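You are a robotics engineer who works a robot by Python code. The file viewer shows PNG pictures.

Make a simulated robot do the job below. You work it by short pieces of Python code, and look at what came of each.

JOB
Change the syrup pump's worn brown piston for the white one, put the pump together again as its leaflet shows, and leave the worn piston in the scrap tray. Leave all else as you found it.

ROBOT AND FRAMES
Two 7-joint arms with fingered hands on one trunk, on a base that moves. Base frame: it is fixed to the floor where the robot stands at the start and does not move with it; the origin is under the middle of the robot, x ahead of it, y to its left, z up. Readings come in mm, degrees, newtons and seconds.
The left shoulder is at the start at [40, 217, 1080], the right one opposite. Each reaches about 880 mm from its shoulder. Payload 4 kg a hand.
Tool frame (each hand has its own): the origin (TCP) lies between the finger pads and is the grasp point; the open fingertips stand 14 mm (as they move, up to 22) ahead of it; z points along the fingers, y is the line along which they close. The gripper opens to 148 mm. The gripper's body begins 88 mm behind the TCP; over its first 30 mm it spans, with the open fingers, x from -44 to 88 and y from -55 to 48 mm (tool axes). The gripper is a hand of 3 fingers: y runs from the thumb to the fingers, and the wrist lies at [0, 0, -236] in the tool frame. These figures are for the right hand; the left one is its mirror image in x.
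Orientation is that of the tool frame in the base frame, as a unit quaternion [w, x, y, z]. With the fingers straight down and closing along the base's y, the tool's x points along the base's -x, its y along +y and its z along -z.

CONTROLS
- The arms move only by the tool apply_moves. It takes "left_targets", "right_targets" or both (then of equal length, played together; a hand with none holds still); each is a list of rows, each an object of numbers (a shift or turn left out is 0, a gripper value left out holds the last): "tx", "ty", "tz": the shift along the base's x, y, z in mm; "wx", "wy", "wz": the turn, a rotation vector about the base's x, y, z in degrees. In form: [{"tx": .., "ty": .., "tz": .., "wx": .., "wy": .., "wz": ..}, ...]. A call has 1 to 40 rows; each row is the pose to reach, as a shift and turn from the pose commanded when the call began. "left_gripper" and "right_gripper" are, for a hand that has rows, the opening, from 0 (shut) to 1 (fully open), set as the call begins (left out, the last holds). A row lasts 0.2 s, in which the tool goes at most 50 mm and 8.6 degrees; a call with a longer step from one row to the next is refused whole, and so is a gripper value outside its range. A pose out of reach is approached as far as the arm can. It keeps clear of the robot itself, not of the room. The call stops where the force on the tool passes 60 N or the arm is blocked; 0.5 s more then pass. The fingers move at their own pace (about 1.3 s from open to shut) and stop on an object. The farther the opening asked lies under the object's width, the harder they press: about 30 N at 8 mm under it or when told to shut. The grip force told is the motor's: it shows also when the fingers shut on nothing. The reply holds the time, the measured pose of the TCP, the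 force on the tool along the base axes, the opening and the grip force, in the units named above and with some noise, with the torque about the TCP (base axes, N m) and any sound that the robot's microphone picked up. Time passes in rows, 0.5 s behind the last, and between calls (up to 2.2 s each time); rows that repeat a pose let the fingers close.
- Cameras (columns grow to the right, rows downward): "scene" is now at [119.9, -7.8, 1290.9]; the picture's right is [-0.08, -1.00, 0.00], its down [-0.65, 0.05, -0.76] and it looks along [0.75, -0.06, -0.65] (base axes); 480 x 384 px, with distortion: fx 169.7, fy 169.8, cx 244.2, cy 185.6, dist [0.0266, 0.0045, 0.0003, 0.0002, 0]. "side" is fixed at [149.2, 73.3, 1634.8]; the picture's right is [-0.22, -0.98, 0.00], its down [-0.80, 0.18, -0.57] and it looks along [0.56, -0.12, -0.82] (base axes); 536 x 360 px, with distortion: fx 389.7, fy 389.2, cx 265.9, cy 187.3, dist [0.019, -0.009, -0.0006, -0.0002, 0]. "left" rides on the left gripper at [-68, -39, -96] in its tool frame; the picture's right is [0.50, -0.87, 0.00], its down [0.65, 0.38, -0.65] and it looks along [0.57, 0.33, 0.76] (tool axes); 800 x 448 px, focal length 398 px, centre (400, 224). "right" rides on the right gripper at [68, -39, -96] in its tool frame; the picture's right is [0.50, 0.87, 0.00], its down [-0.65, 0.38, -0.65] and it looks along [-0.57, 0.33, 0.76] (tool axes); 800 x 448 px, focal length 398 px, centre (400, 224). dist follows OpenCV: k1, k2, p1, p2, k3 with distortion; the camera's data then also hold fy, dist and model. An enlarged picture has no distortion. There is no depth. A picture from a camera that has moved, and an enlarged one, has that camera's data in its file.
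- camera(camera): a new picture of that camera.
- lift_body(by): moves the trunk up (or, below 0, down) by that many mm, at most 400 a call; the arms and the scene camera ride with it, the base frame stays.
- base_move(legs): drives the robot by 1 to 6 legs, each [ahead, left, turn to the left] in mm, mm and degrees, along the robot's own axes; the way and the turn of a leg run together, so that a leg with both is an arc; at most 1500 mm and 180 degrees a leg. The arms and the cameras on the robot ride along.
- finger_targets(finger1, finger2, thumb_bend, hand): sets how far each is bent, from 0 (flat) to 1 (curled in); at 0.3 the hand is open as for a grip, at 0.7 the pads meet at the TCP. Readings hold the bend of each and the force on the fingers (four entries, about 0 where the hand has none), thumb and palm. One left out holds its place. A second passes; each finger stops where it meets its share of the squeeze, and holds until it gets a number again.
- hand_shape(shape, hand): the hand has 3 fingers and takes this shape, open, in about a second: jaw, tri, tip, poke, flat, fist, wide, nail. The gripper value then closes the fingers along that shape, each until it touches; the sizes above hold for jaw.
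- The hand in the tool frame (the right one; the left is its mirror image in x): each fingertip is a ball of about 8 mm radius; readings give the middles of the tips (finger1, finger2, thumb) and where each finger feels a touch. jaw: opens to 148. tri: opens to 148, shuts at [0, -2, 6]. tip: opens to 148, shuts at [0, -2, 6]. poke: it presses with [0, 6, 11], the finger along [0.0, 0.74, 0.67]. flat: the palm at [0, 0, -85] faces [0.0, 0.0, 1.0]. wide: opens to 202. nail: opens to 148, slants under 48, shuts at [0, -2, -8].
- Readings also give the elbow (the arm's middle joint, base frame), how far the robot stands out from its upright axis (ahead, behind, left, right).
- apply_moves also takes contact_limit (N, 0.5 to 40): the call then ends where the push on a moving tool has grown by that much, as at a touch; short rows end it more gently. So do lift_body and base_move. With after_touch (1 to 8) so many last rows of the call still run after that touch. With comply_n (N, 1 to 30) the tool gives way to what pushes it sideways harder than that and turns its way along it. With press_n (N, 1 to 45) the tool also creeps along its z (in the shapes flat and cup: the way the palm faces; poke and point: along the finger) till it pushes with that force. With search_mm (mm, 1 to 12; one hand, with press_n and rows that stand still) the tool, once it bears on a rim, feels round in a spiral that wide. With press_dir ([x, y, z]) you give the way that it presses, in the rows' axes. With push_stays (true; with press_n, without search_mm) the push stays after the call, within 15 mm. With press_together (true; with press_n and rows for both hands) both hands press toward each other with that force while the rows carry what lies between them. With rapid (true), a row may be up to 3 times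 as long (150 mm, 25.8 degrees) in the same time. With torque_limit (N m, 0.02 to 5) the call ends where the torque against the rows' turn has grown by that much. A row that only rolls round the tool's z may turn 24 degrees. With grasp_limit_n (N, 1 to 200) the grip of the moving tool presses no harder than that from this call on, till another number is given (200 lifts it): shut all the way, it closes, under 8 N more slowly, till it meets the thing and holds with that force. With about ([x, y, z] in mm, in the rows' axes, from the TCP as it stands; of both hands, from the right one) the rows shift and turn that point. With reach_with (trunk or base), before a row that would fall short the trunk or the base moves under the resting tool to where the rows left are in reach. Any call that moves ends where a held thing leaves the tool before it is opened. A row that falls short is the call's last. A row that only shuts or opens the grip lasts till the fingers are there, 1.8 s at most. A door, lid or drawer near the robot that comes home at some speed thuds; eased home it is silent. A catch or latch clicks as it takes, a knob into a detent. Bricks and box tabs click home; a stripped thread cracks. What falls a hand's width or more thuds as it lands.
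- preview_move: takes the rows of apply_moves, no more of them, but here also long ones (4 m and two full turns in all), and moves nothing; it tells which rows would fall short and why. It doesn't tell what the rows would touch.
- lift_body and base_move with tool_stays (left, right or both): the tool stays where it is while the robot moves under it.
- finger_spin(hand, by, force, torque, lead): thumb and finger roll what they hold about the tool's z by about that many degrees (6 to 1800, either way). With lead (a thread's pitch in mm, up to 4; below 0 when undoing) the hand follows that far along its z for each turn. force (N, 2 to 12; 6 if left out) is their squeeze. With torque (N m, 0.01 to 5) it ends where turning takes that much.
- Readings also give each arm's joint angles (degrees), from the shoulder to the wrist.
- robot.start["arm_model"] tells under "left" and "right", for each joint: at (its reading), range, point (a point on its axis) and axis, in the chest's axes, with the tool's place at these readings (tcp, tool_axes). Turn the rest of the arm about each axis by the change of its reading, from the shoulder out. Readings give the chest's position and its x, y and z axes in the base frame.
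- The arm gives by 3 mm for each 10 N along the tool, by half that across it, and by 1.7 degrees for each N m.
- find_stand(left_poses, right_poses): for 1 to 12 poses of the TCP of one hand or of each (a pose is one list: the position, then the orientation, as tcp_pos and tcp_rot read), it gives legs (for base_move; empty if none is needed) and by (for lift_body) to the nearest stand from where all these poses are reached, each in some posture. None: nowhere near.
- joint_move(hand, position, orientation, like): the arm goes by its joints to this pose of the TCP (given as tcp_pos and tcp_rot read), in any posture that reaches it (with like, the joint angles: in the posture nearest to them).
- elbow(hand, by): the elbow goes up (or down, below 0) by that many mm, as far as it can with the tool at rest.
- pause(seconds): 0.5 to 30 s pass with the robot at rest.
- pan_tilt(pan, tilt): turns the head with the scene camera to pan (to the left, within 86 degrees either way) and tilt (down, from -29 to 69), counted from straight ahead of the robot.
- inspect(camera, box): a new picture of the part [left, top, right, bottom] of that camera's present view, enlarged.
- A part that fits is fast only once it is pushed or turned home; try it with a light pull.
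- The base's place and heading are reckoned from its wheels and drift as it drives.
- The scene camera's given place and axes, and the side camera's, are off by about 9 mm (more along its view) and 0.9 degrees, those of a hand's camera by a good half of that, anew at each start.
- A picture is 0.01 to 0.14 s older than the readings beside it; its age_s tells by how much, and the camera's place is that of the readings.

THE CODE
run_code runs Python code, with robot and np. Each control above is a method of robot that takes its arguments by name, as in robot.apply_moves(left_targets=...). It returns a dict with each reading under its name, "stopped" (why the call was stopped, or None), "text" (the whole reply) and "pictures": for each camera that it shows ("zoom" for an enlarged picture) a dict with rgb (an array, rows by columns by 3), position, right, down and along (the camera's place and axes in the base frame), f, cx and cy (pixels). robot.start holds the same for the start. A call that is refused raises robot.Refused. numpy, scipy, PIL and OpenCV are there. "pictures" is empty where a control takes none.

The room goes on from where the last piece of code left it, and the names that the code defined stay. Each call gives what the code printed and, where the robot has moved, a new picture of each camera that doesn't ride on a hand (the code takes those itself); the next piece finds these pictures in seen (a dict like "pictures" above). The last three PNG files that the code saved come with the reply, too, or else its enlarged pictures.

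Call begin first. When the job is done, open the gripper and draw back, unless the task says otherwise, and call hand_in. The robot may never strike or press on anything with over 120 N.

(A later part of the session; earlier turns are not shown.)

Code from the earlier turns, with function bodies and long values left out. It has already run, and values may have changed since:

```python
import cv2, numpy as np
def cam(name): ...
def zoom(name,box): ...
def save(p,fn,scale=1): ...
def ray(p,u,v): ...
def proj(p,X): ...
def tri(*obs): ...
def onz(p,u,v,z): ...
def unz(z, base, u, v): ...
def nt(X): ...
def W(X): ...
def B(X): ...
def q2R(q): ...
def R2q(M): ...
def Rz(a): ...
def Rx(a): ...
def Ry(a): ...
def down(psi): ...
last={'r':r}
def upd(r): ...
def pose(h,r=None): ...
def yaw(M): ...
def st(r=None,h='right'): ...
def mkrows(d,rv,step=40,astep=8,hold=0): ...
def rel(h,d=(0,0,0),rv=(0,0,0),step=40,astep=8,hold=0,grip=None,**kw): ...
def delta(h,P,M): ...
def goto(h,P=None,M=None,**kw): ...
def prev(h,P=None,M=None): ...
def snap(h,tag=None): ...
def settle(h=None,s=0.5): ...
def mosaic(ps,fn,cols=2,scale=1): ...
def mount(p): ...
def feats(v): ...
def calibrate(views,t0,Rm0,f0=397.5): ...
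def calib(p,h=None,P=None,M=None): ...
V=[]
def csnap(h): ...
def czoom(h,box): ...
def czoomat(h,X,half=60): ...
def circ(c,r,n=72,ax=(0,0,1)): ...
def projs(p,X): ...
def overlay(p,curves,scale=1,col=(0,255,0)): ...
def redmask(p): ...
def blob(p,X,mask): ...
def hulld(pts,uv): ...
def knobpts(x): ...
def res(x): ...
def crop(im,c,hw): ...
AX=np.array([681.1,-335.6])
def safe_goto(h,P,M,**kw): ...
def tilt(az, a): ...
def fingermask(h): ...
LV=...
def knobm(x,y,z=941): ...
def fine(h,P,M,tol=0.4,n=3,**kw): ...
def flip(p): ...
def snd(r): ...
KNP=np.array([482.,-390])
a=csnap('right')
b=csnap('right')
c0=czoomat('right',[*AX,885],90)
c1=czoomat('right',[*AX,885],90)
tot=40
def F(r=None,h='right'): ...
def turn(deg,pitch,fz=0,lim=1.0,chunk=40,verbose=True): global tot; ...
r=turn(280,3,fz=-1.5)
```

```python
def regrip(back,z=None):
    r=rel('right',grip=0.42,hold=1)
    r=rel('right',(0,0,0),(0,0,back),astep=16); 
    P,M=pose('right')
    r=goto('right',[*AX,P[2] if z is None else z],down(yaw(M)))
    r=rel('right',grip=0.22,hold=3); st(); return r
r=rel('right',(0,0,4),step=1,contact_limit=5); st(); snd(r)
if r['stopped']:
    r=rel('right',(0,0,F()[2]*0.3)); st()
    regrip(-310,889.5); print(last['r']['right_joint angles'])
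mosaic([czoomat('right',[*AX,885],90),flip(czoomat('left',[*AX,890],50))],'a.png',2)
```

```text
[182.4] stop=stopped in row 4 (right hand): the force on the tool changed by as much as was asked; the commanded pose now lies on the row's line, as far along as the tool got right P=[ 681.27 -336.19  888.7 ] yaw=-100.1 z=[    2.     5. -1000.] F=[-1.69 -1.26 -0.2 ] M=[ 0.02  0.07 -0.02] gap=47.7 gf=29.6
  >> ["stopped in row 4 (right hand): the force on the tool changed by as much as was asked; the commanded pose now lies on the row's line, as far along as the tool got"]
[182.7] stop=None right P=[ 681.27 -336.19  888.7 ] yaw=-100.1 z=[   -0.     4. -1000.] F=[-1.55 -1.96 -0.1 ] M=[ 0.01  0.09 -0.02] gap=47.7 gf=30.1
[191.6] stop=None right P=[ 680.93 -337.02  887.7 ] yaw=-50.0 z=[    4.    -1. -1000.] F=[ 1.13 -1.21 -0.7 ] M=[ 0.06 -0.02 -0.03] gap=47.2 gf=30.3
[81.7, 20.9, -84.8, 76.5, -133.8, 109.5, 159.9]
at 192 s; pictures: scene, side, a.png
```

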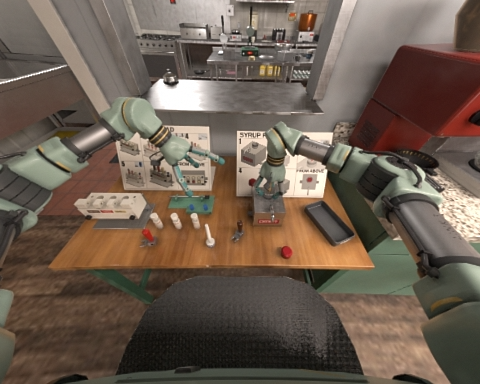

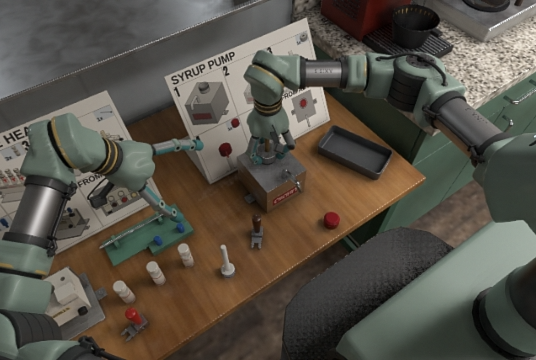

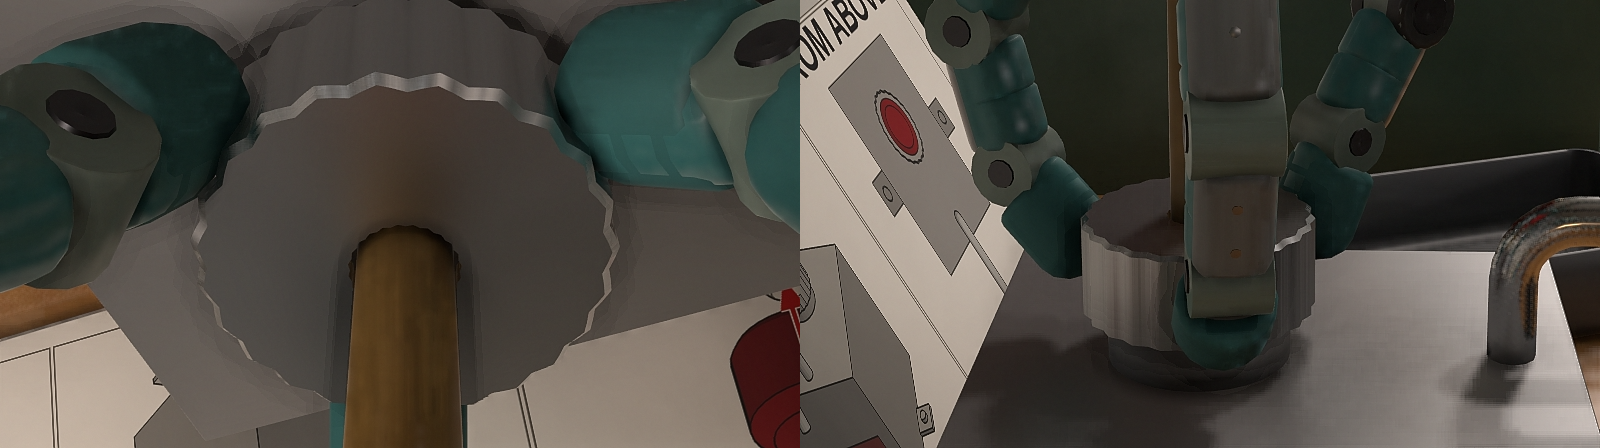

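```python
free=False
for k in range(5):
    r=turn(60,3,fz=-1.5,chunk=30)
    if r['stopped']: break
    r=rel('right',(0,0,4),step=1,contact_limit=5); st()
    if not r['stopped']: free=True; break
print('free',free,tot)
mosaic([czoomat('right',[*AX,885],90),flip(czoomat('left',[*AX,890],50))],'a.png',2)
```

```text
350 [193.1] stop=None right P=[ 680.56 -337.41  888.5 ] yaw=-20.1 z=[    3.     3. -1000.] F=[ 2.17 -1.85 -3.1 ] M=[ 0.03 -0.03 -0.03] gap=47.6 gf=30.3
380 [194.6] stop=None right P=[ 682.73 -336.56  889.6 ] yaw=10.0 z=[   -1.     6. -1000.] F=[ 1.46 -2.53 -2.2 ] M=[ 0.02 -0.02 -0.07] gap=47.7 gf=30.3
[195.9] stop=stopped in row 4 (right hand): the force on the tool changed by as much as was asked; the commanded pose now lies on the row's line, as far along as the tool got right P=[ 682.7  -336.66  889.5 ] yaw=10.0 z=[   -1.     8. -1000.] F=[ 1.26 -1.16 -0.8 ] M=[ 0.04 -0.01  0.01] gap=47.5 gf=30.1
410 [197.4] stop=None right P=[ 683.18 -336.53  889.6 ] yaw=39.8 z=[    1.     6. -1000.] F=[ 4.1  -1.33 -0.2 ] M=[-0.03 -0.02 -0.05] gap=47.8 gf=30.0
440 [198.8] stop=None right P=[ 683.91 -336.07  889.8 ] yaw=69.9 z=[   -2.     5. -1000.] F=[ 4.36 -0.15 -1.1 ] M=[ 0.01 -0.01 -0.05] gap=47.8 gf=29.9
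[199.8] stop=None right P=[ 683.81 -336.03  890.1 ] yaw=69.9 z=[   -2.     5. -1000.] F=[ 5.38 -1.1  -4.2 ] M=[-0.02 -0.06 -0.04] gap=47.8 gf=29.6
free True 440.0
at 200 s; pictures: scene, side, a.png
```

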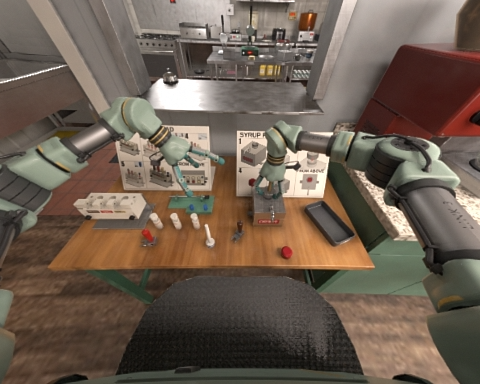

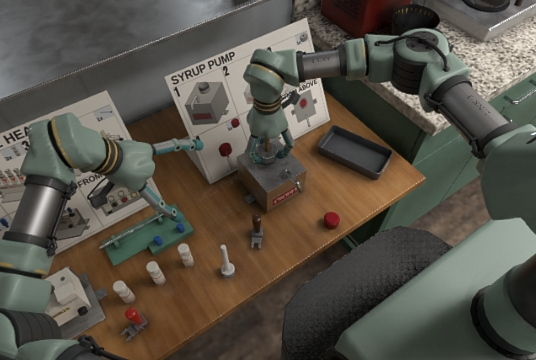

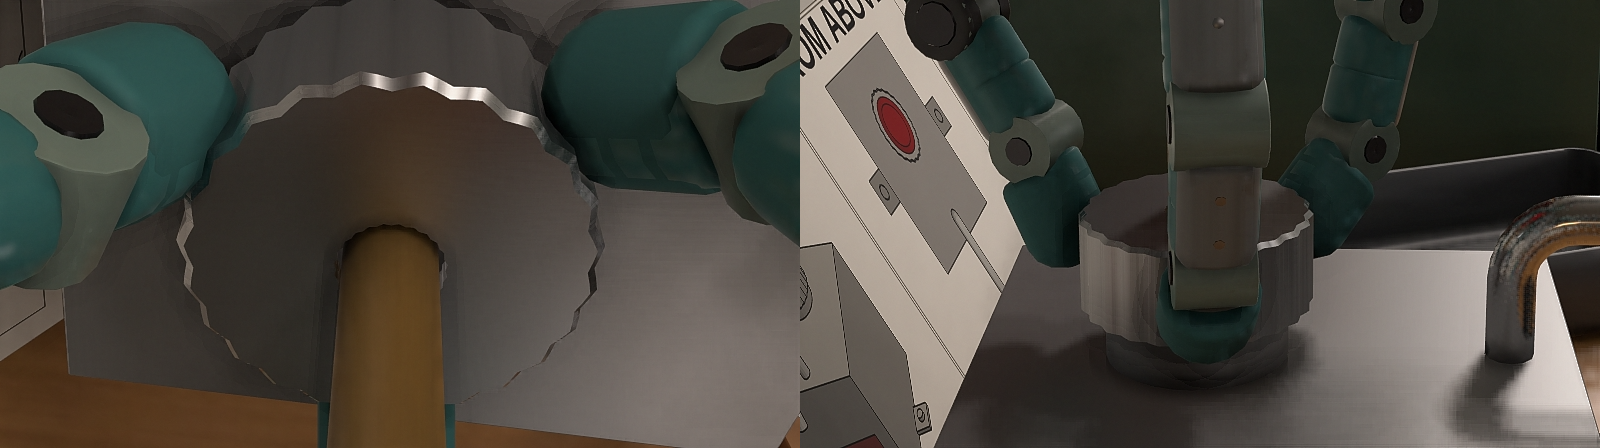

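```python
r=turn(180,3,fz=-4,chunk=30)
mosaic([czoomat('right',[*AX,885],90),flip(czoomat('left',[*AX,890],50))],'a.png',2)
```

```text
470 [201.3] stop=None right P=[ 683.   -336.45  889.8 ] yaw=100.1 z=[   -3.     3. -1000.] F=[ 4.61  1.8  -6.4 ] M=[ 0.01  0.01 -0.07] gap=47.7 gf=29.7
500 [202.7] stop=None right P=[ 684.02 -334.17  889.9 ] yaw=129.9 z=[   -4.     1. -1000.] F=[ 2.94  0.86 -5.  ] M=[ 0.03 -0.   -0.04] gap=47.7 gf=30.3
530 [204.1] stop=None right P=[ 682.54 -334.65  890.5 ] yaw=160.2 z=[  -10.    -3. -1000.] F=[ 2.16  2.15 -4.7 ] M=[ 0.01 -0.05 -0.03] gap=47.3 gf=30.3
560 [205.6] stop=None right P=[ 682.04 -334.56  890.7 ] yaw=-170.2 z=[   -9.    -5. -1000.] F=[ 0.25  2.49 -7.4 ] M=[ 0.01 -0.   -0.05] gap=47.3 gf=29.6
590 [207.1] stop=None right P=[ 681.4  -334.52  890.6 ] yaw=-139.9 z=[   -6.    -3. -1000.] F=[-3.79  0.77 -4.  ] M=[ 0.    0.01 -0.06] gap=47.3 gf=29.6
620 [208.5] stop=None right P=[ 681.35 -334.93  890.4 ] yaw=-110.0 z=[   -2.    -5. -1000.] F=[-3.27 -0.08 -4.4 ] M=[-0.01 -0.01 -0.03] gap=47.3 gf=29.8
at 209 s; pictures: scene, side, a.png
```

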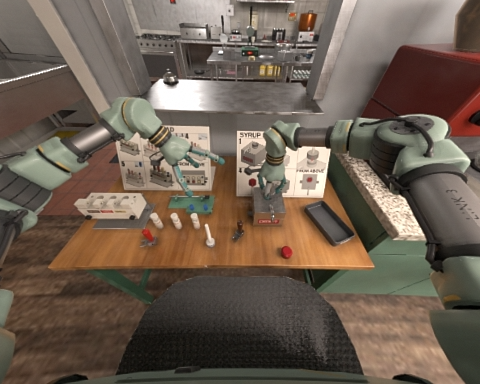

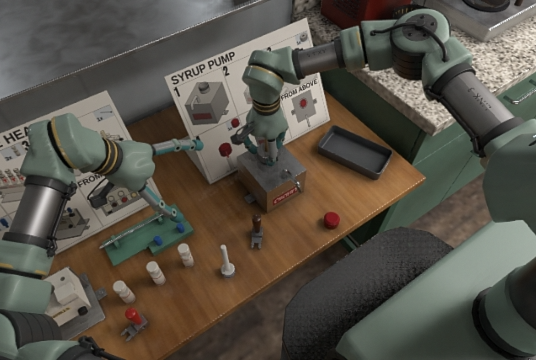

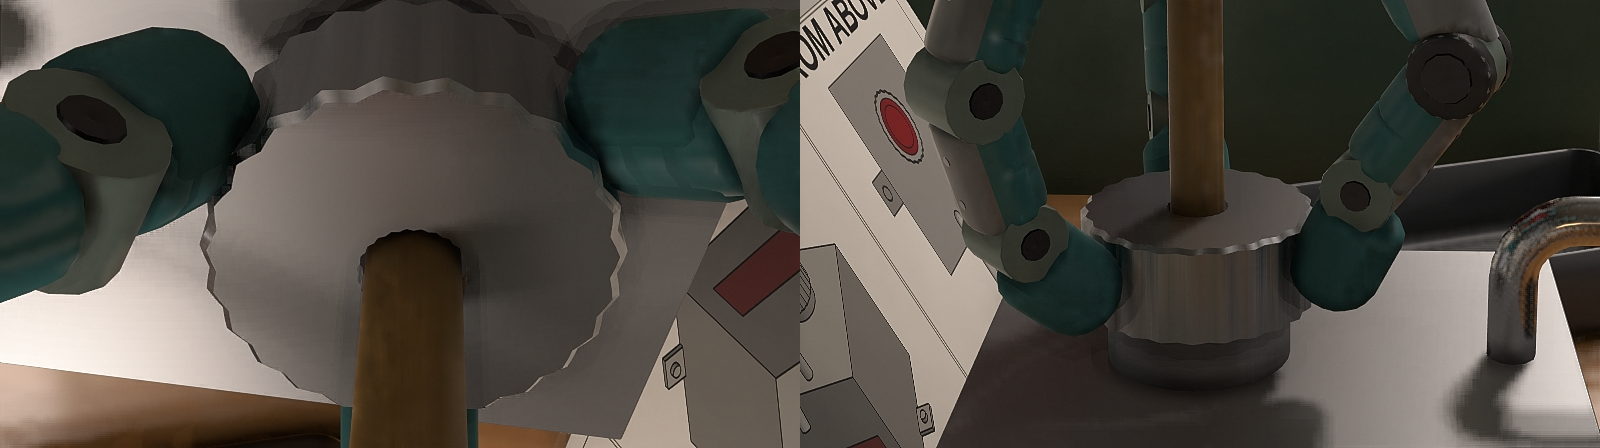

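```python
r=rel('right',(0,0,F()[2]*0.3))
regrip(-300,892.5)
r=rel('right',(0,0,1.5));st()
z0=pose('right')[0][2]
for k in range(10):
    r=turn(30,3,fz=-4,chunk=30)
    if r['stopped'] or pose('right')[0][2]>z0+5: break
mosaic([czoomat('right',[*AX,885],90),flip(czoomat('left',[*AX,890],50))],'a.png',2)
```

```text
[218.4] stop=None right P=[ 680.58 -336.02  890.2 ] yaw=-50.2 z=[   -3.    -0. -1000.] F=[ 1.41 -0.25 -0.5 ] M=[ 0.03 -0.02 -0.05] gap=47.9 gf=29.8
[218.8] stop=None right P=[ 680.53 -335.89  890.4 ] yaw=-50.2 z=[   -3.    -0. -1000.] F=[ 2.3  -1.25 -4.3 ] M=[ 0.02 -0.05 -0.02] gap=47.9 gf=29.7
650 [220.3] stop=None right P=[ 680.66 -336.37  890.6 ] yaw=-20.1 z=[   -4.     1. -1000.] F=[ 1.89 -1.2  -3.5 ] M=[ 0.01 -0.04 -0.04] gap=47.9 gf=30.4
680 [221.7] stop=None right P=[ 682.05 -336.39  891.8 ] yaw=10.0 z=[   -6.    -1. -1000.] F=[ 2.45 -1.42 -5.9 ] M=[ 0.02 -0.03 -0.05] gap=47.9 gf=30.2
710 [223.1] stop=None right P=[ 682.59 -336.4   891.9 ] yaw=40.0 z=[   -2.    -0. -1000.] F=[ 2.54 -0.92 -3.7 ] M=[ 0.03  0.01 -0.02] gap=47.9 gf=30.3
740 [224.5] stop=None right P=[ 683.26 -336.34  891.4 ] yaw=69.6 z=[   -4.    -2. -1000.] F=[ 1.8 -1.7 -3. ] M=[-0.   -0.01 -0.05] gap=47.9 gf=30.4
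770 [225.9] stop=None right P=[ 683.59 -336.05  891.7 ] yaw=100.1 z=[   -3.    -3. -1000.] F=[ 2.8  -0.81 -6.4 ] M=[ 0.03 -0.01 -0.02] gap=47.9 gf=30.1
800 [227.3] stop=None right P=[ 682.22 -335.71  892.  ] yaw=130.0 z=[   -1.    -4. -1000.] F=[ 2.25  1.03 -3.9 ] M=[ 0.01 -0.01 -0.07] gap=47.9 gf=30.2
830 [228.7] stop=None right P=[ 682.09 -335.23  892.3 ] yaw=159.8 z=[   -1.    -2. -1000.] F=[ 1.36  2.04 -6.8 ] M=[ 0.04  0.01 -0.05] gap=47.9 gf=30.2
860 [230.1] stop=None right P=[ 682.56 -334.34  892.9 ] yaw=-170.0 z=[   -2.    -2. -1000.] F=[ 0.78  1.41 -4.2 ] M=[ 0.02 -0.02 -0.02] gap=47.9 gf=30.5
890 [231.5] stop=None right P=[ 682.26 -334.54  893.1 ] yaw=-139.7 z=[   -6.    -3. -1000.] F=[-2.82  1.57 -4.3 ] M=[-0.01 -0.04 -0.07] gap=47.9 gf=29.7
920 [232.9] stop=None right P=[ 680.66 -335.29  892.7 ] yaw=-109.9 z=[   -4.    -2. -1000.] F=[-2.65  0.64 -3.8 ] M=[-0.01 -0.05 -0.09] gap=47.9 gf=29.5
at 233 s; pictures: scene, side, a.png
```

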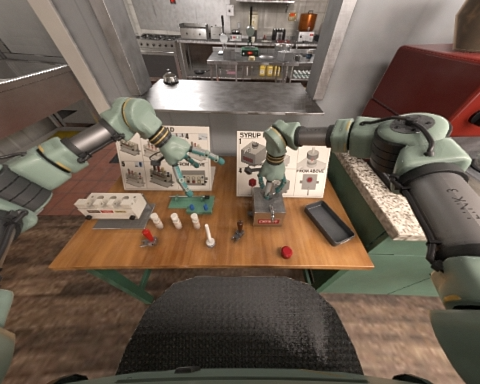

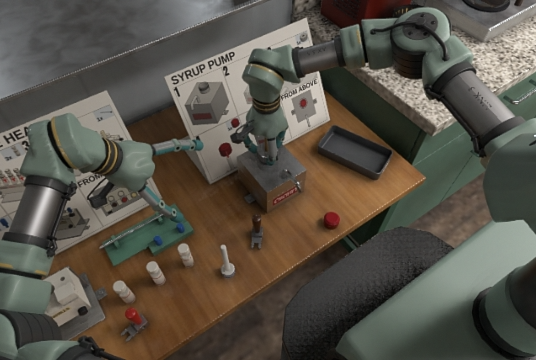

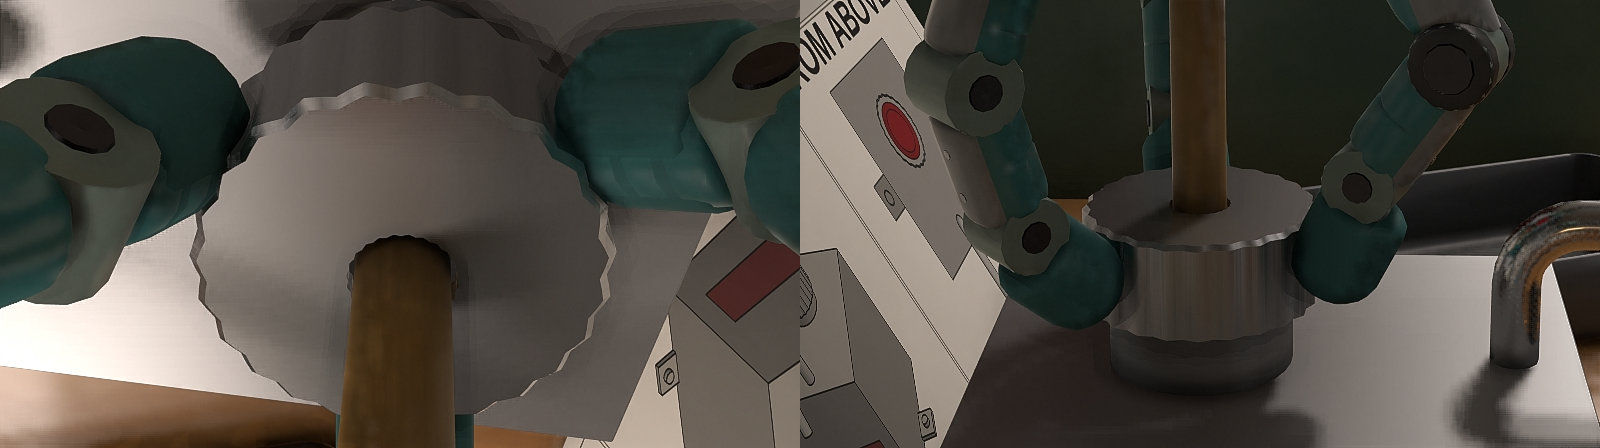

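```python
def stroke(z):
    r=rel('right',(0,0,F()[2]*0.3))
    regrip(-300,z)
    r=rel('right',(0,0,1.5));st()
    z0=pose('right')[0][2]
    for k in range(10):
        r=turn(30,2,fz=-4,chunk=30)
        if r['stopped'] or pose('right')[0][2]>z0+5: break
    mosaic([czoomat('right',[*AX,885],90),flip(czoomat('left',[*AX,890],50))],'a.png',2)
stroke(894.5)
```

```text
[243.0] stop=None right P=[ 681.22 -335.52  893.3 ] yaw=-50.0 z=[    3.     0. -1000.] F=[-0.78 -0.87  0.6 ] M=[-0.01 -0.03 -0.05] gap=47.6 gf=29.7
[243.3] stop=None right P=[ 681.31 -335.56  893.4 ] yaw=-50.0 z=[    3.     0. -1000.] F=[-0.69 -1.98 -1.8 ] M=[ 0.01  0.01 -0.02] gap=47.2 gf=30.1
950 [244.8] stop=None right P=[ 681.45 -336.26  894.1 ] yaw=-20.1 z=[    3.     1. -1000.] F=[ 0.33 -1.86 -4.6 ] M=[ 0.02  0.   -0.05] gap=47.6 gf=29.9
980 [246.3] stop=None right P=[ 681.86 -336.32  894.2 ] yaw=10.2 z=[    2.    -0. -1000.] F=[ 1.76 -1.79 -3.4 ] M=[ 0.06 -0.01 -0.01] gap=47.6 gf=29.8
1010 [247.7] stop=None right P=[ 681.88 -337.08  894.3 ] yaw=39.8 z=[   -0.     2. -1000.] F=[ 2.59 -1.59 -4.2 ] M=[-0.03 -0.02 -0.03] gap=47.6 gf=29.8
1040 [249.1] stop=None right P=[ 682.14 -336.97  894.5 ] yaw=69.9 z=[   -3.     3. -1000.] F=[ 2.27  1.35 -4.  ] M=[ 0.03  0.02 -0.05] gap=47.6 gf=30.1
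1070 [250.5] stop=None right P=[ 682.07 -335.54  895.6 ] yaw=99.7 z=[   -5.     3. -1000.] F=[ 1.21  1.13 -6.2 ] M=[-0.06 -0.05 -0.04] gap=47.6 gf=29.7
1100 [252.0] stop=None right P=[ 682.27 -335.84  897.9 ] yaw=130.0 z=[   -7.    -3. -1000.] F=[ 0.88  1.37 -1.8 ] M=[ 0.03  0.02 -0.02] gap=47.5 gf=30.2
1130 [253.4] stop=None right P=[ 681.72 -335.61  897.7 ] yaw=160.2 z=[   -7.    -2. -1000.] F=[ 1.81  3.15 -2.1 ] M=[ 0.07 -0.04 -0.05] gap=47.5 gf=30.4
1160 [255.3] stop=None right P=[ 681.74 -335.3   897.6 ] yaw=-170.0 z=[   -9.    -5. -1000.] F=[-0.61  0.89 -0.5 ] M=[ 0.02  0.   -0.02] gap=47.5 gf=30.1
1190 [256.9] stop=None right P=[ 681.72 -335.61  897.6 ] yaw=-140.0 z=[   -9.    -6. -1000.] F=[-1.18  1.88 -1.3 ] M=[ 0.02 -0.01  0.02] gap=47.1 gf=29.9
1220 [258.3] stop=None right P=[ 681.86 -335.78  898.2 ] yaw=-110.1 z=[   -3.    -8. -1000.] F=[-1.    1.27 -1.6 ] M=[ 0.02 -0.02  0.02] gap=47.5 gf=30.4
at 258 s; pictures: scene, side, a.png
```

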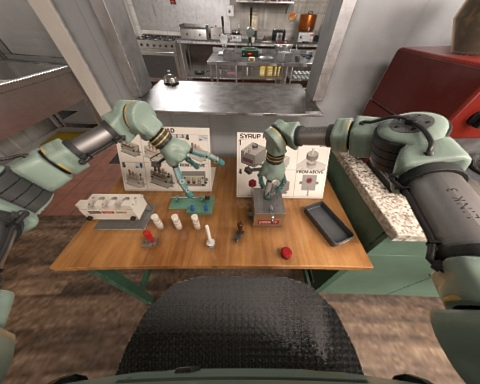

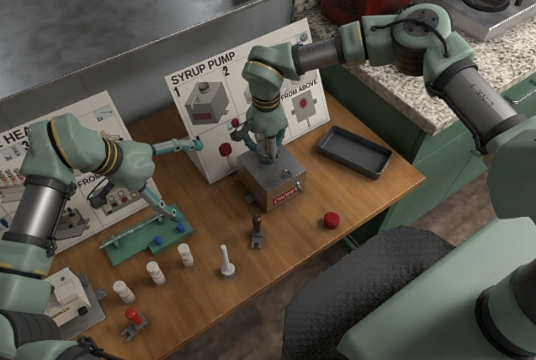

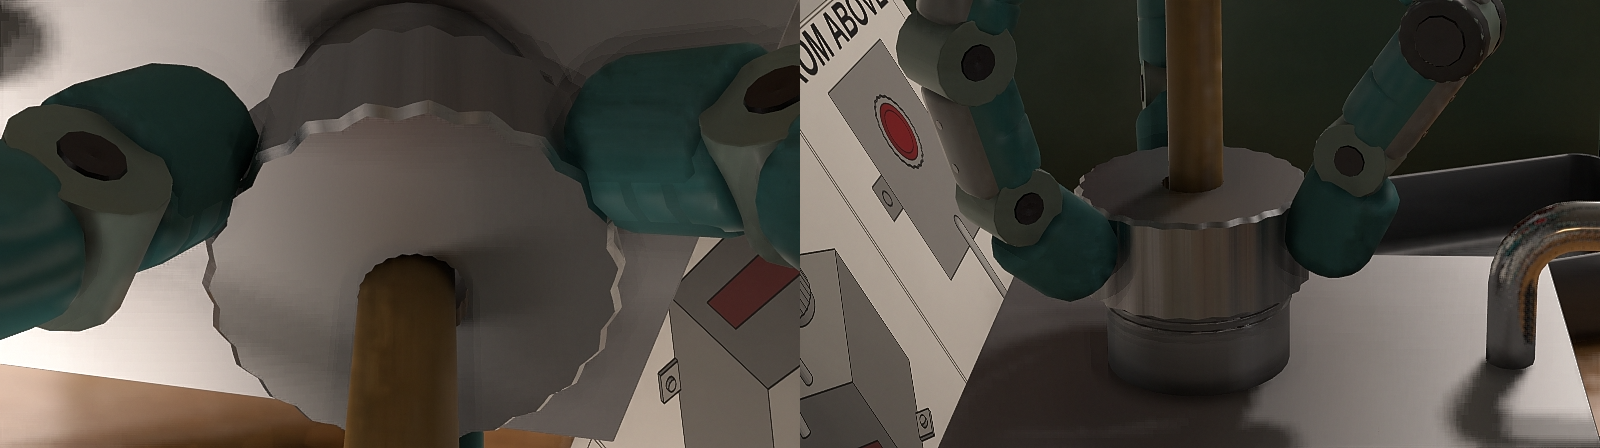

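```python
r=rel('right',(-0.7,0.2,0))
ims=[]
for dz in (10,15,25,25,25):
    r=rel('right',(0,0,dz),step=3,contact_limit=6); st(); snd(r)
    ims.append(flip(czoomat('left',[*AX,930],80)))
    if r['stopped']: break
mosaic(ims[1:] or ims,'a.png',2)
```

```text
[260.1] stop=None right P=[ 680.58 -335.48  908.9 ] yaw=-110.1 z=[   -3.    -8. -1000.] F=[ 0.85 -0.02 -1.2 ] M=[ 0.01  0.02 -0.01] gap=47.8 gf=29.5
[261.5] stop=None right P=[ 681.04 -336.74  923.2 ] yaw=-110.1 z=[   -3.    -8. -1000.] F=[-0.8   0.43 -1.1 ] M=[ 0.02 -0.02  0.01] gap=47.8 gf=30.2
[263.7] stop=None right P=[ 681.53 -335.    949.6 ] yaw=-110.1 z=[   -3.    -8. -1000.] F=[ 0.06  0.41 -0.8 ] M=[-0.01  0.03  0.02] gap=47.8 gf=30.2
[266.0] stop=None right P=[ 682.05 -336.39  974.6 ] yaw=-110.1 z=[   -3.    -8. -1000.] F=[-0.44  0.5  -1.5 ] M=[-0.01  0.02  0.01] gap=47.8 gf=30.0
[268.2] stop=None right P=[ 682.14 -336.43  999.1 ] yaw=-110.1 z=[   -3.    -8. -1000.] F=[ 0.24  0.33 -1.6 ] M=[0.   0.   0.04] gap=47.3 gf=29.6
at 268 s; pictures: scene, side, a.png
```

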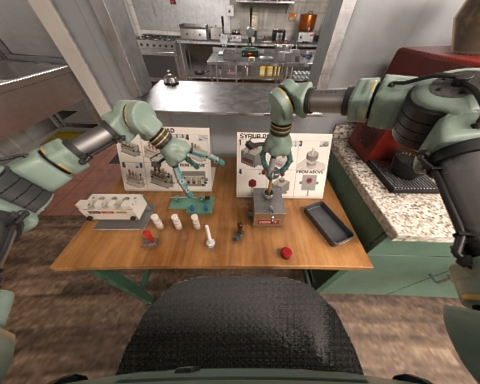

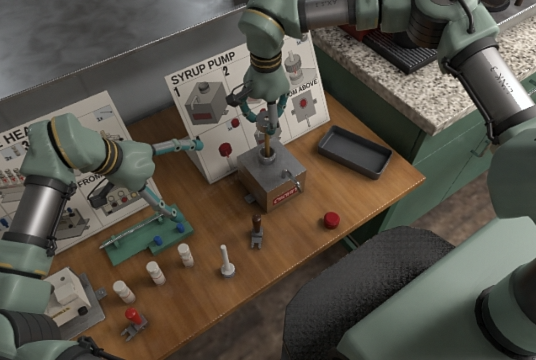

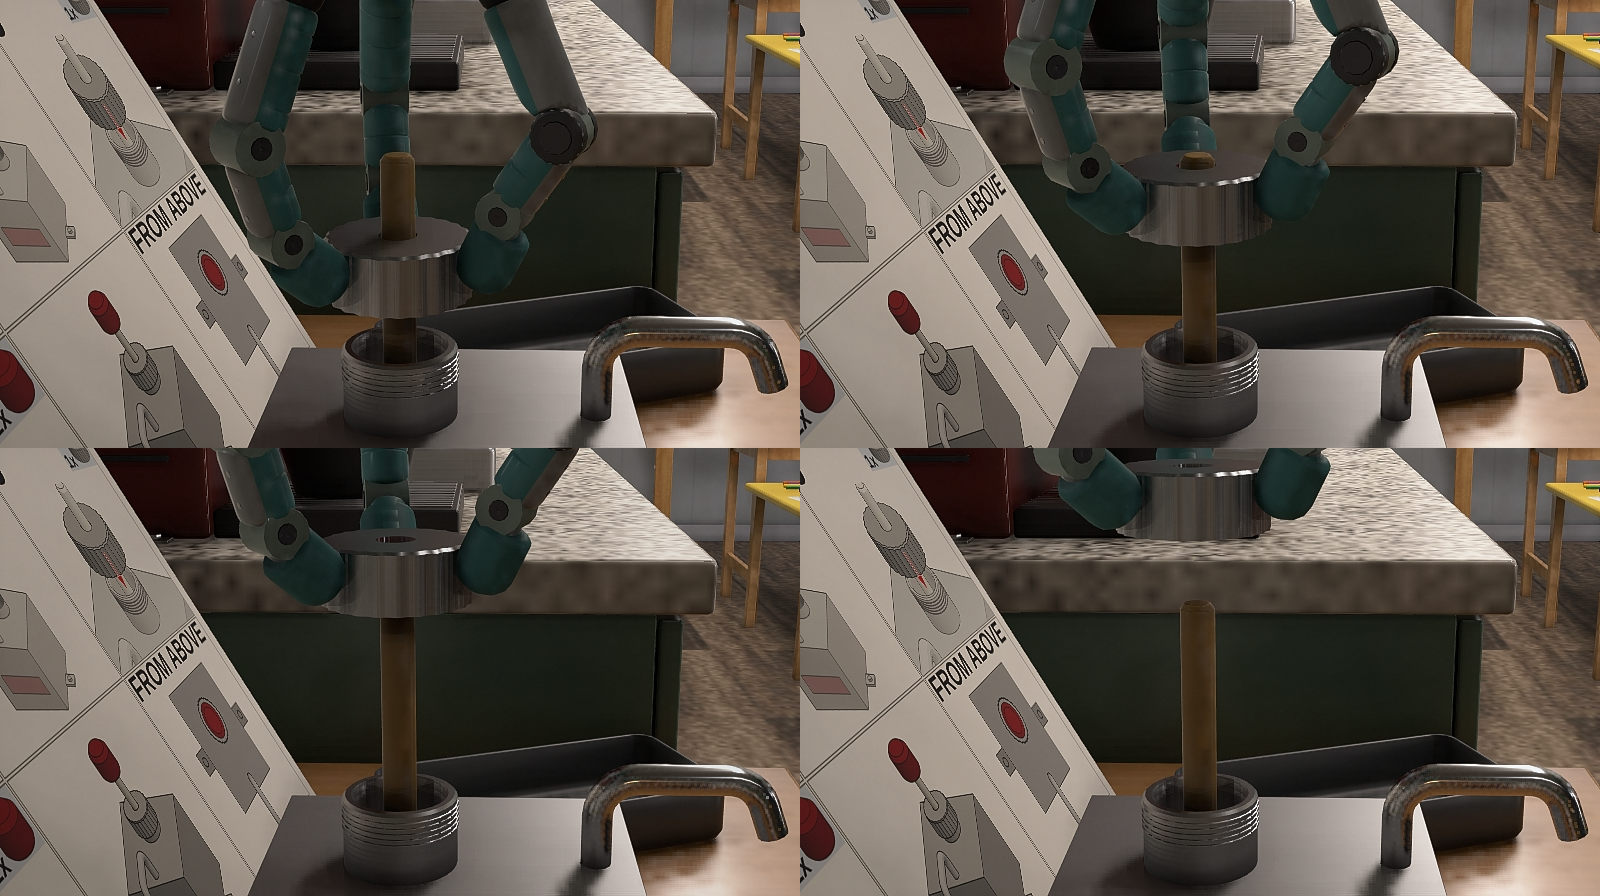

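```python
COP=np.array([522.,-482])
r=rel('right',(0,0,25),step=10)
r=rel('right',(-60,-60,0),step=20)
r=rel('right',(0,0,0),(0,0,-250),astep=10); st(); print(r['right_joint angles'])
r=safe_goto('right',[*COP,1000],down(0),step=25)
r=safe_goto('right',[*COP,900],down(0),step=25);settle();st();print(W(r['right_elbow']))
a=csnap('right')
save(overlay(a,[circ([*KNP,761],20),circ([*COP,761],25),circ([*COP,790],55)]),'a.png')
```

```text
[276.3] stop=None right P=[ 620.6  -396.66 1026.5 ] yaw=0.0 z=[    2.     2. -1000.] F=[ 0.08  1.26 -1.8 ] M=[ 0.02 -0.03 -0.01] gap=47.8 gf=29.9
[104.5, 33.9, -97.5, 95.3, -113.1, 108.4, 115.6]
[280.2] stop=None right P=[ 520.49 -481.33  900.1 ] yaw=-0.2 z=[    0.     2. -1000.] F=[ 0.26 -0.43 -0.2 ] M=[ 0.01 -0.01  0.01] gap=47.8 gf=30.1
[ 384.14 -720.03 1185.7 ]
at 280 s; pictures: scene, side, a.png
```

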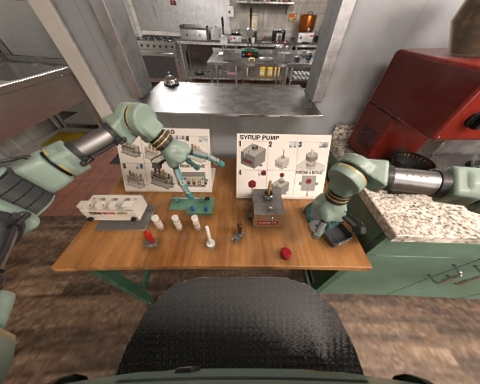

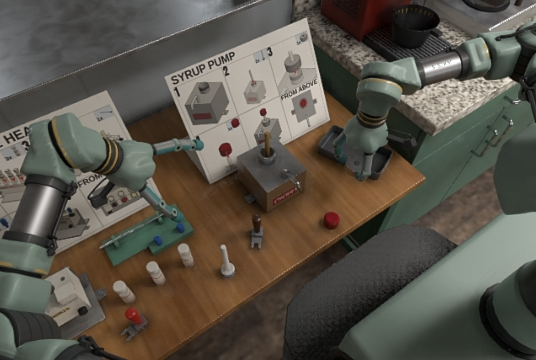

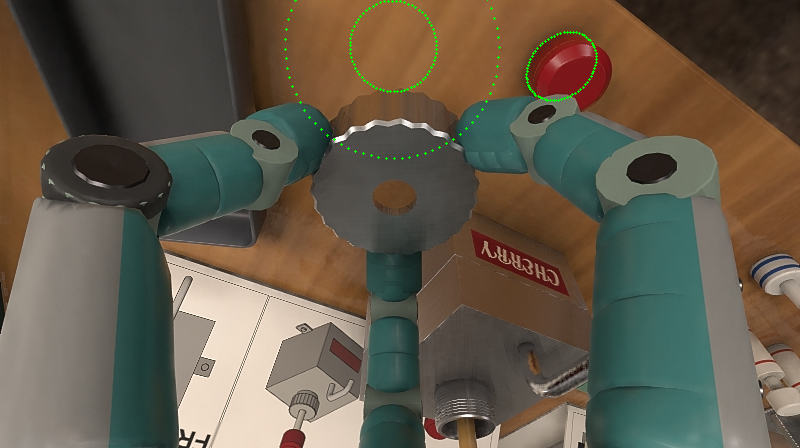

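```python
r=safe_goto('right',[*COP,800],down(0),step=20,contact_limit=8);st()
if not r['stopped']:
    r=rel('right',(0,0,-30),step=1.5,contact_limit=3);st();snd(r)
zc_put=pose('right')[0][2]
if r['stopped'] and zc_put<783:
    r=rel('right',grip=0.44,hold=2);st()
    r=rel('right',(0,0,40),step=10);r=rel('right',(0,0,60),step=30);settle();st()
a=csnap('right')
save(overlay(a,[circ([*COP,761],25),circ([*COP,783],25)]),'a.png')
```

```text
[284.7] stop=None right P=[ 522.9 -482.3  799.7] yaw=0.3 z=[    0.     2. -1000.] F=[ 0.48  0.13 -0.7 ] M=[0.   0.03 0.02] gap=47.8 gf=29.7
[288.7] stop=stopped in row 17 (right hand): the force on the tool changed by as much as was asked; the commanded pose now lies on the row's line, as far along as the tool got right P=[ 524.46 -482.18  778.9 ] yaw=0.3 z=[    0.     0. -1000.] F=[-0.67  0.49 -0.4 ] M=[-0.02 -0.   -0.02] gap=47.8 gf=30.3
  >> ["stopped in row 17 (right hand): the force on the tool changed by as much as was asked; the commanded pose now lies on the row's line, as far along as the tool got"]
[290.3] stop=None right P=[ 524.39 -482.36  778.6 ] yaw=0.3 z=[    0.     2. -1000.] F=[ 0.72 -0.08  0.2 ] M=[-0.02  0.01  0.01] gap=65.5 gf=0.0
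[292.9] stop=None right P=[ 523.39 -482.17  879.1 ] yaw=0.3 z=[   -2.     2. -1000.] F=[0.24 0.33 0.5 ] M=[-0.02  0.01 -0.01] gap=65.5 gf=0.1
at 293 s; pictures: scene, side, a.png
```

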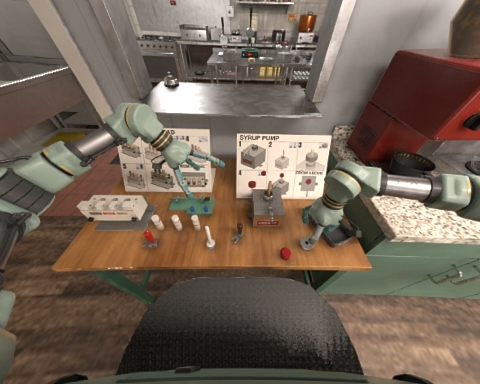

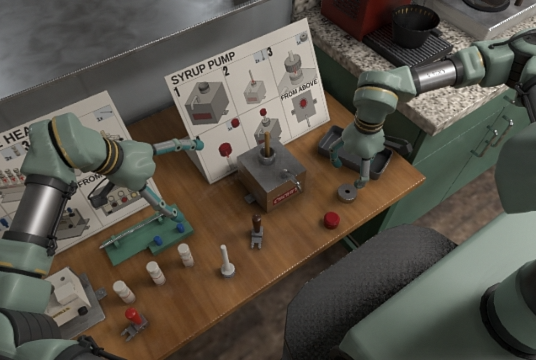

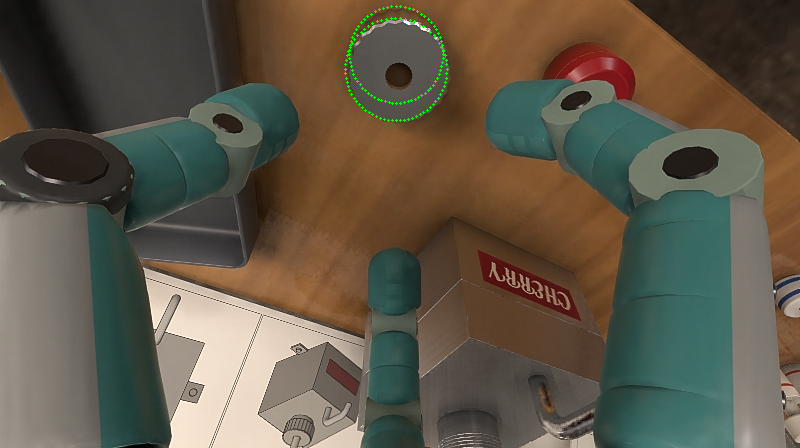

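```python
r=safe_goto('right',[523,-490,1040],down(0),step=30)
r=safe_goto('right',[560,-520,1040],down(-60),step=30);settle();t1=csnap('right');print(r['right_joint angles'])
r=safe_goto('right',[560,-600,1040],down(0),step=30);settle();t2=csnap('right')
mosaic([t1,t2,V[6],LV[2]],'a.png',2)
```

```text
[102.6, 54.6, -90.7, 108.9, -120.6, 119.1, 164.2]
at 300 s; pictures: scene, side, a.png
```

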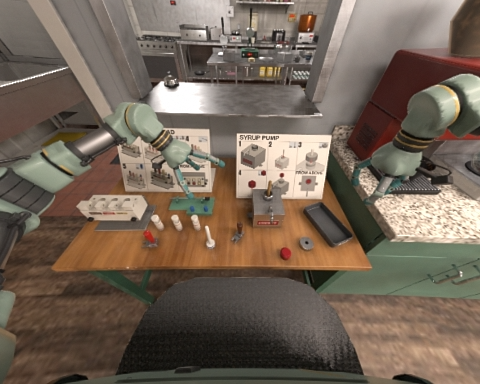

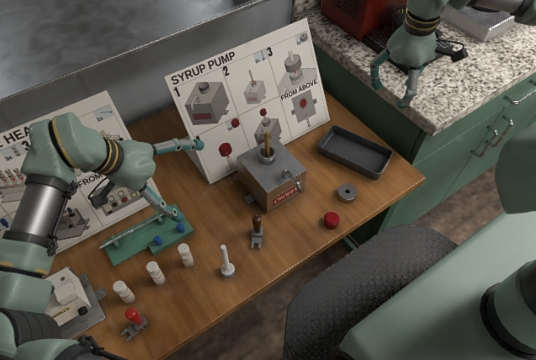

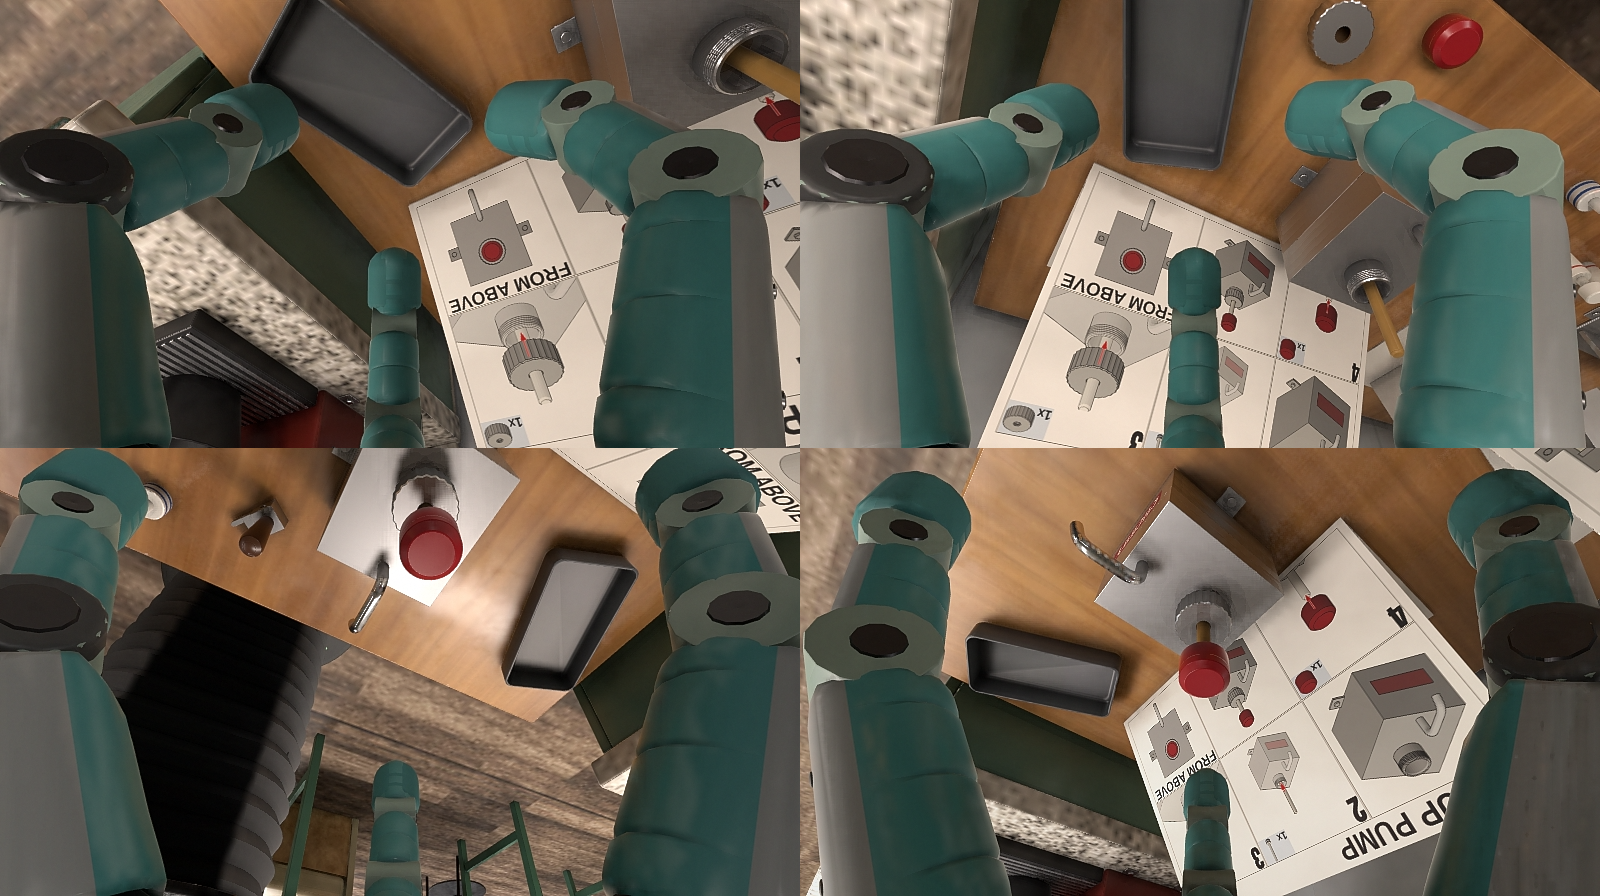

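```python
cFL=tri((t1,472,119),(t2,421,168),(V[6],553,104),(LV[2],320,219));print('far left',cFL)
cFR=tri((t1,409,187),(t2,324,162),(V[6],638,122),(LV[2],310,267));print('far right',cFR)
cNR=tri((t1,248,76),(V[6],574,242),(LV[2],170,235));print('near right',cNR)
cNL=tri((V[6],502,237),(LV[2],167,187));print('near left',cNL)
TC=(cFL[0]+cFR[0]+cNR[0]+cNL[0])/4; td=(cFL[0]+cFR[0]-cNR[0]-cNL[0])/2; print(TC,td,np.linalg.norm(td),np.degrees(np.arctan2(td[1],td[0])),np.linalg.norm(cFL[0]-cFR[0]))
print('counter',onz(t1,100,100,900),onz(t1,190,215,900),onz(t2,155,0,900),onz(t2,112,250,900),onz(V[6],592,320,870))
print('collar',tri((t2,543,33),(a,399,75)),'knob',onz(t2,655,44,790))
az=np.degrees(np.arctan2(td[1],td[0]));u=np.array([np.cos(np.radians(az)),np.sin(np.radians(az)),0])
for psi in (-60+az+60,az-30,az+30,az+90):
  for ang in (60,70):
    M=tilt(az,ang)@down(psi); head=np.r_[TC[:2],0]+u*55+[0,0,785]; P=head-M[:,2]*118
    d,rv=delta('right',P,M);print(psi,ang,P,robot.preview_move(right_targets=mkrows(d,rv))['text'])
```

```text
far left (array([ 683.17, -505.64,  786.47]), [2.4, 2.2, 3.4, 2.8])
far right (array([ 719.37, -595.84,  791.64]), [1.7, 2.4, 1.5, 2.3])
near right (array([ 543.61, -670.84,  783.51]), [4.4, 7.4, 4.8])
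near left (array([ 510.5 , -572.07,  798.79]), [0.0, 0.0])
[ 614.16 -586.1   790.11] [174.21  70.72  -2.09] 188.03094368875503 22.093648846440335 97.3275517436142
counter [ 493.62 -697.21  900.  ] [ 587.64 -723.26  900.  ] [ 600.58 -725.61  900.  ] [ 819.96 -731.89  900.  ] [ 494.29 -727.23  870.  ]
collar (array([ 520.94, -481.3 ,  783.22]), [1.0, 1.0]) knob [ 480.43 -397.09  790.  ]
22.09364884644033 60 [ 570.44 -603.85  844.  ] every row is in reach
right fingertips at the last pose, as now bent (base frame): [[733.0, -340.0, 811.0], [758.0, -315.0, 871.0], [787.0, -371.0, 842.0]]
22.09364884644033 70 [ 562.38 -607.12  825.36] every row is in reach
right fingertips at the last pose, as now bent (base frame): [[731.0, -342.0, 791.0], [748.0, -325.0, 856.0], [781.0, -377.0, 824.0]]
-7.906351153559665 60 [ 570.44 -603.85  844.  ] every row is in reach
right fingertips at the last pose, as now bent (base frame): [[728.0, -324.0, 824.0], [774.0, -328.0, 876.0], [776.0, -374.0, 825.0]]
-7.906351153559665 70 [ 562.38 -607.12  825.36] every row is in reach
right fingertips at the last pose, as now bent (base frame): [[724.0, -328.0, 805.0], [764.0, -338.0, 861.0], [772.0, -378.0, 805.0]]
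52.09364884644033 60 [ 570.44 -603.85  844.  ] every row is in reach
right fingertips at the last pose, as now bent (base frame): [[745.0, -357.0, 807.0], [743.0, -310.0, 859.0], [790.0, -360.0, 859.0]]
52.09364884644033 70 [ 562.38 -607.12  825.36] every row is in reach
right fingertips at the last pose, as now bent (base frame): [[743.0, -358.0, 786.0], [735.0, -317.0, 842.0], [782.0, -368.0, 843.0]]
112.09364884644033 60 [ 570.44 -603.85  844.  ] right hand would fall short: row 11, 12, 13, 14, 15 (row 11: joint 5 at its end (1 is at the shoulder); short by 12.0 mm and 7.0 degrees; another posture of the arm reaches the last pose; with reach_with the robot looks for a place from which the rows are in reach)
right fingertips at the last pose, as now bent (base frame): [[776.0, -374.0, 825.0], [728.0, -324.0, 824.0], [773.0, -328.0, 876.0]]
112.09364884644033 70 [ 562.38 -607.12  825.36] right hand would fall short: row 9, 10, 11, 12, 13, 14, 15, 16 (row 9: joint 5 at its end (1 is at the shoulder); short by 13.0 mm and 8.0 degrees; another posture of the arm reaches the last pose; with reach_with the robot looks for a place from which the rows are in reach)
right fingertips at the last pose, as now bent (base frame): [[773.0, -378.0, 805.0], [725.0, -327.0, 805.0], [763.0, -338.0, 862.0]]
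at 300 s; pictures: scene, side
```

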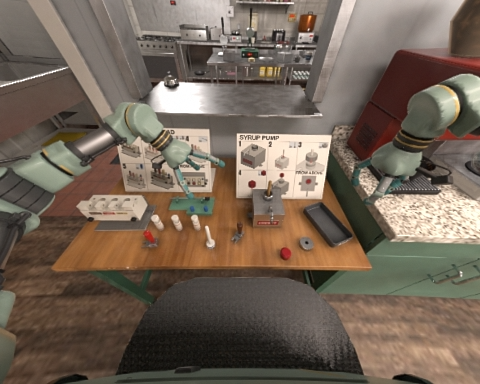

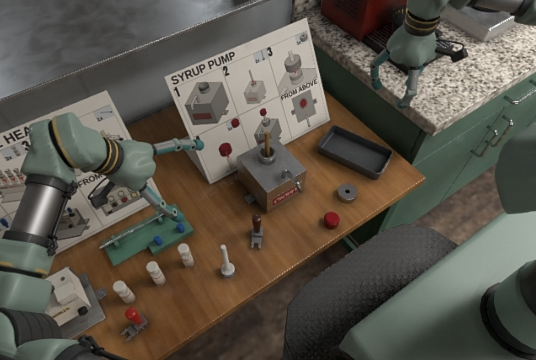

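```python
r=safe_goto('right',[*AX,1040],down(0),step=30,grip=0.25)
r=safe_goto('right',[*AX,985],down(0),step=20);settle();st()
n0=czoomat('right',[*AX,900],80)
r=goto('right',[*AX,945],down(0),step=6,contact_limit=4);settle();st()
mosaic([overlay(n0,[circ([*AX,885],20),circ([*AX,885],16.5)]),czoomat('right',[*AX,930],100),flip(czoomat('left',[*AX,920],70))],'a.png',2)
```

```text
[304.9] stop=None right P=[ 681.75 -336.6   984.9 ] yaw=-0.1 z=[    4.     1. -1000.] F=[-0.17 -0.15  0.  ] M=[ 0.01 -0.   -0.03] gap=36.6 gf=0.1
[307.6] stop=None right P=[ 680.79 -336.32  942.6 ] yaw=-0.1 z=[    4.     1. -1000.] F=[0.07 0.19 0.  ] M=[-0.07 -0.03  0.  ] gap=36.6 gf=0.0
at 308 s; pictures: scene, side, a.png
```

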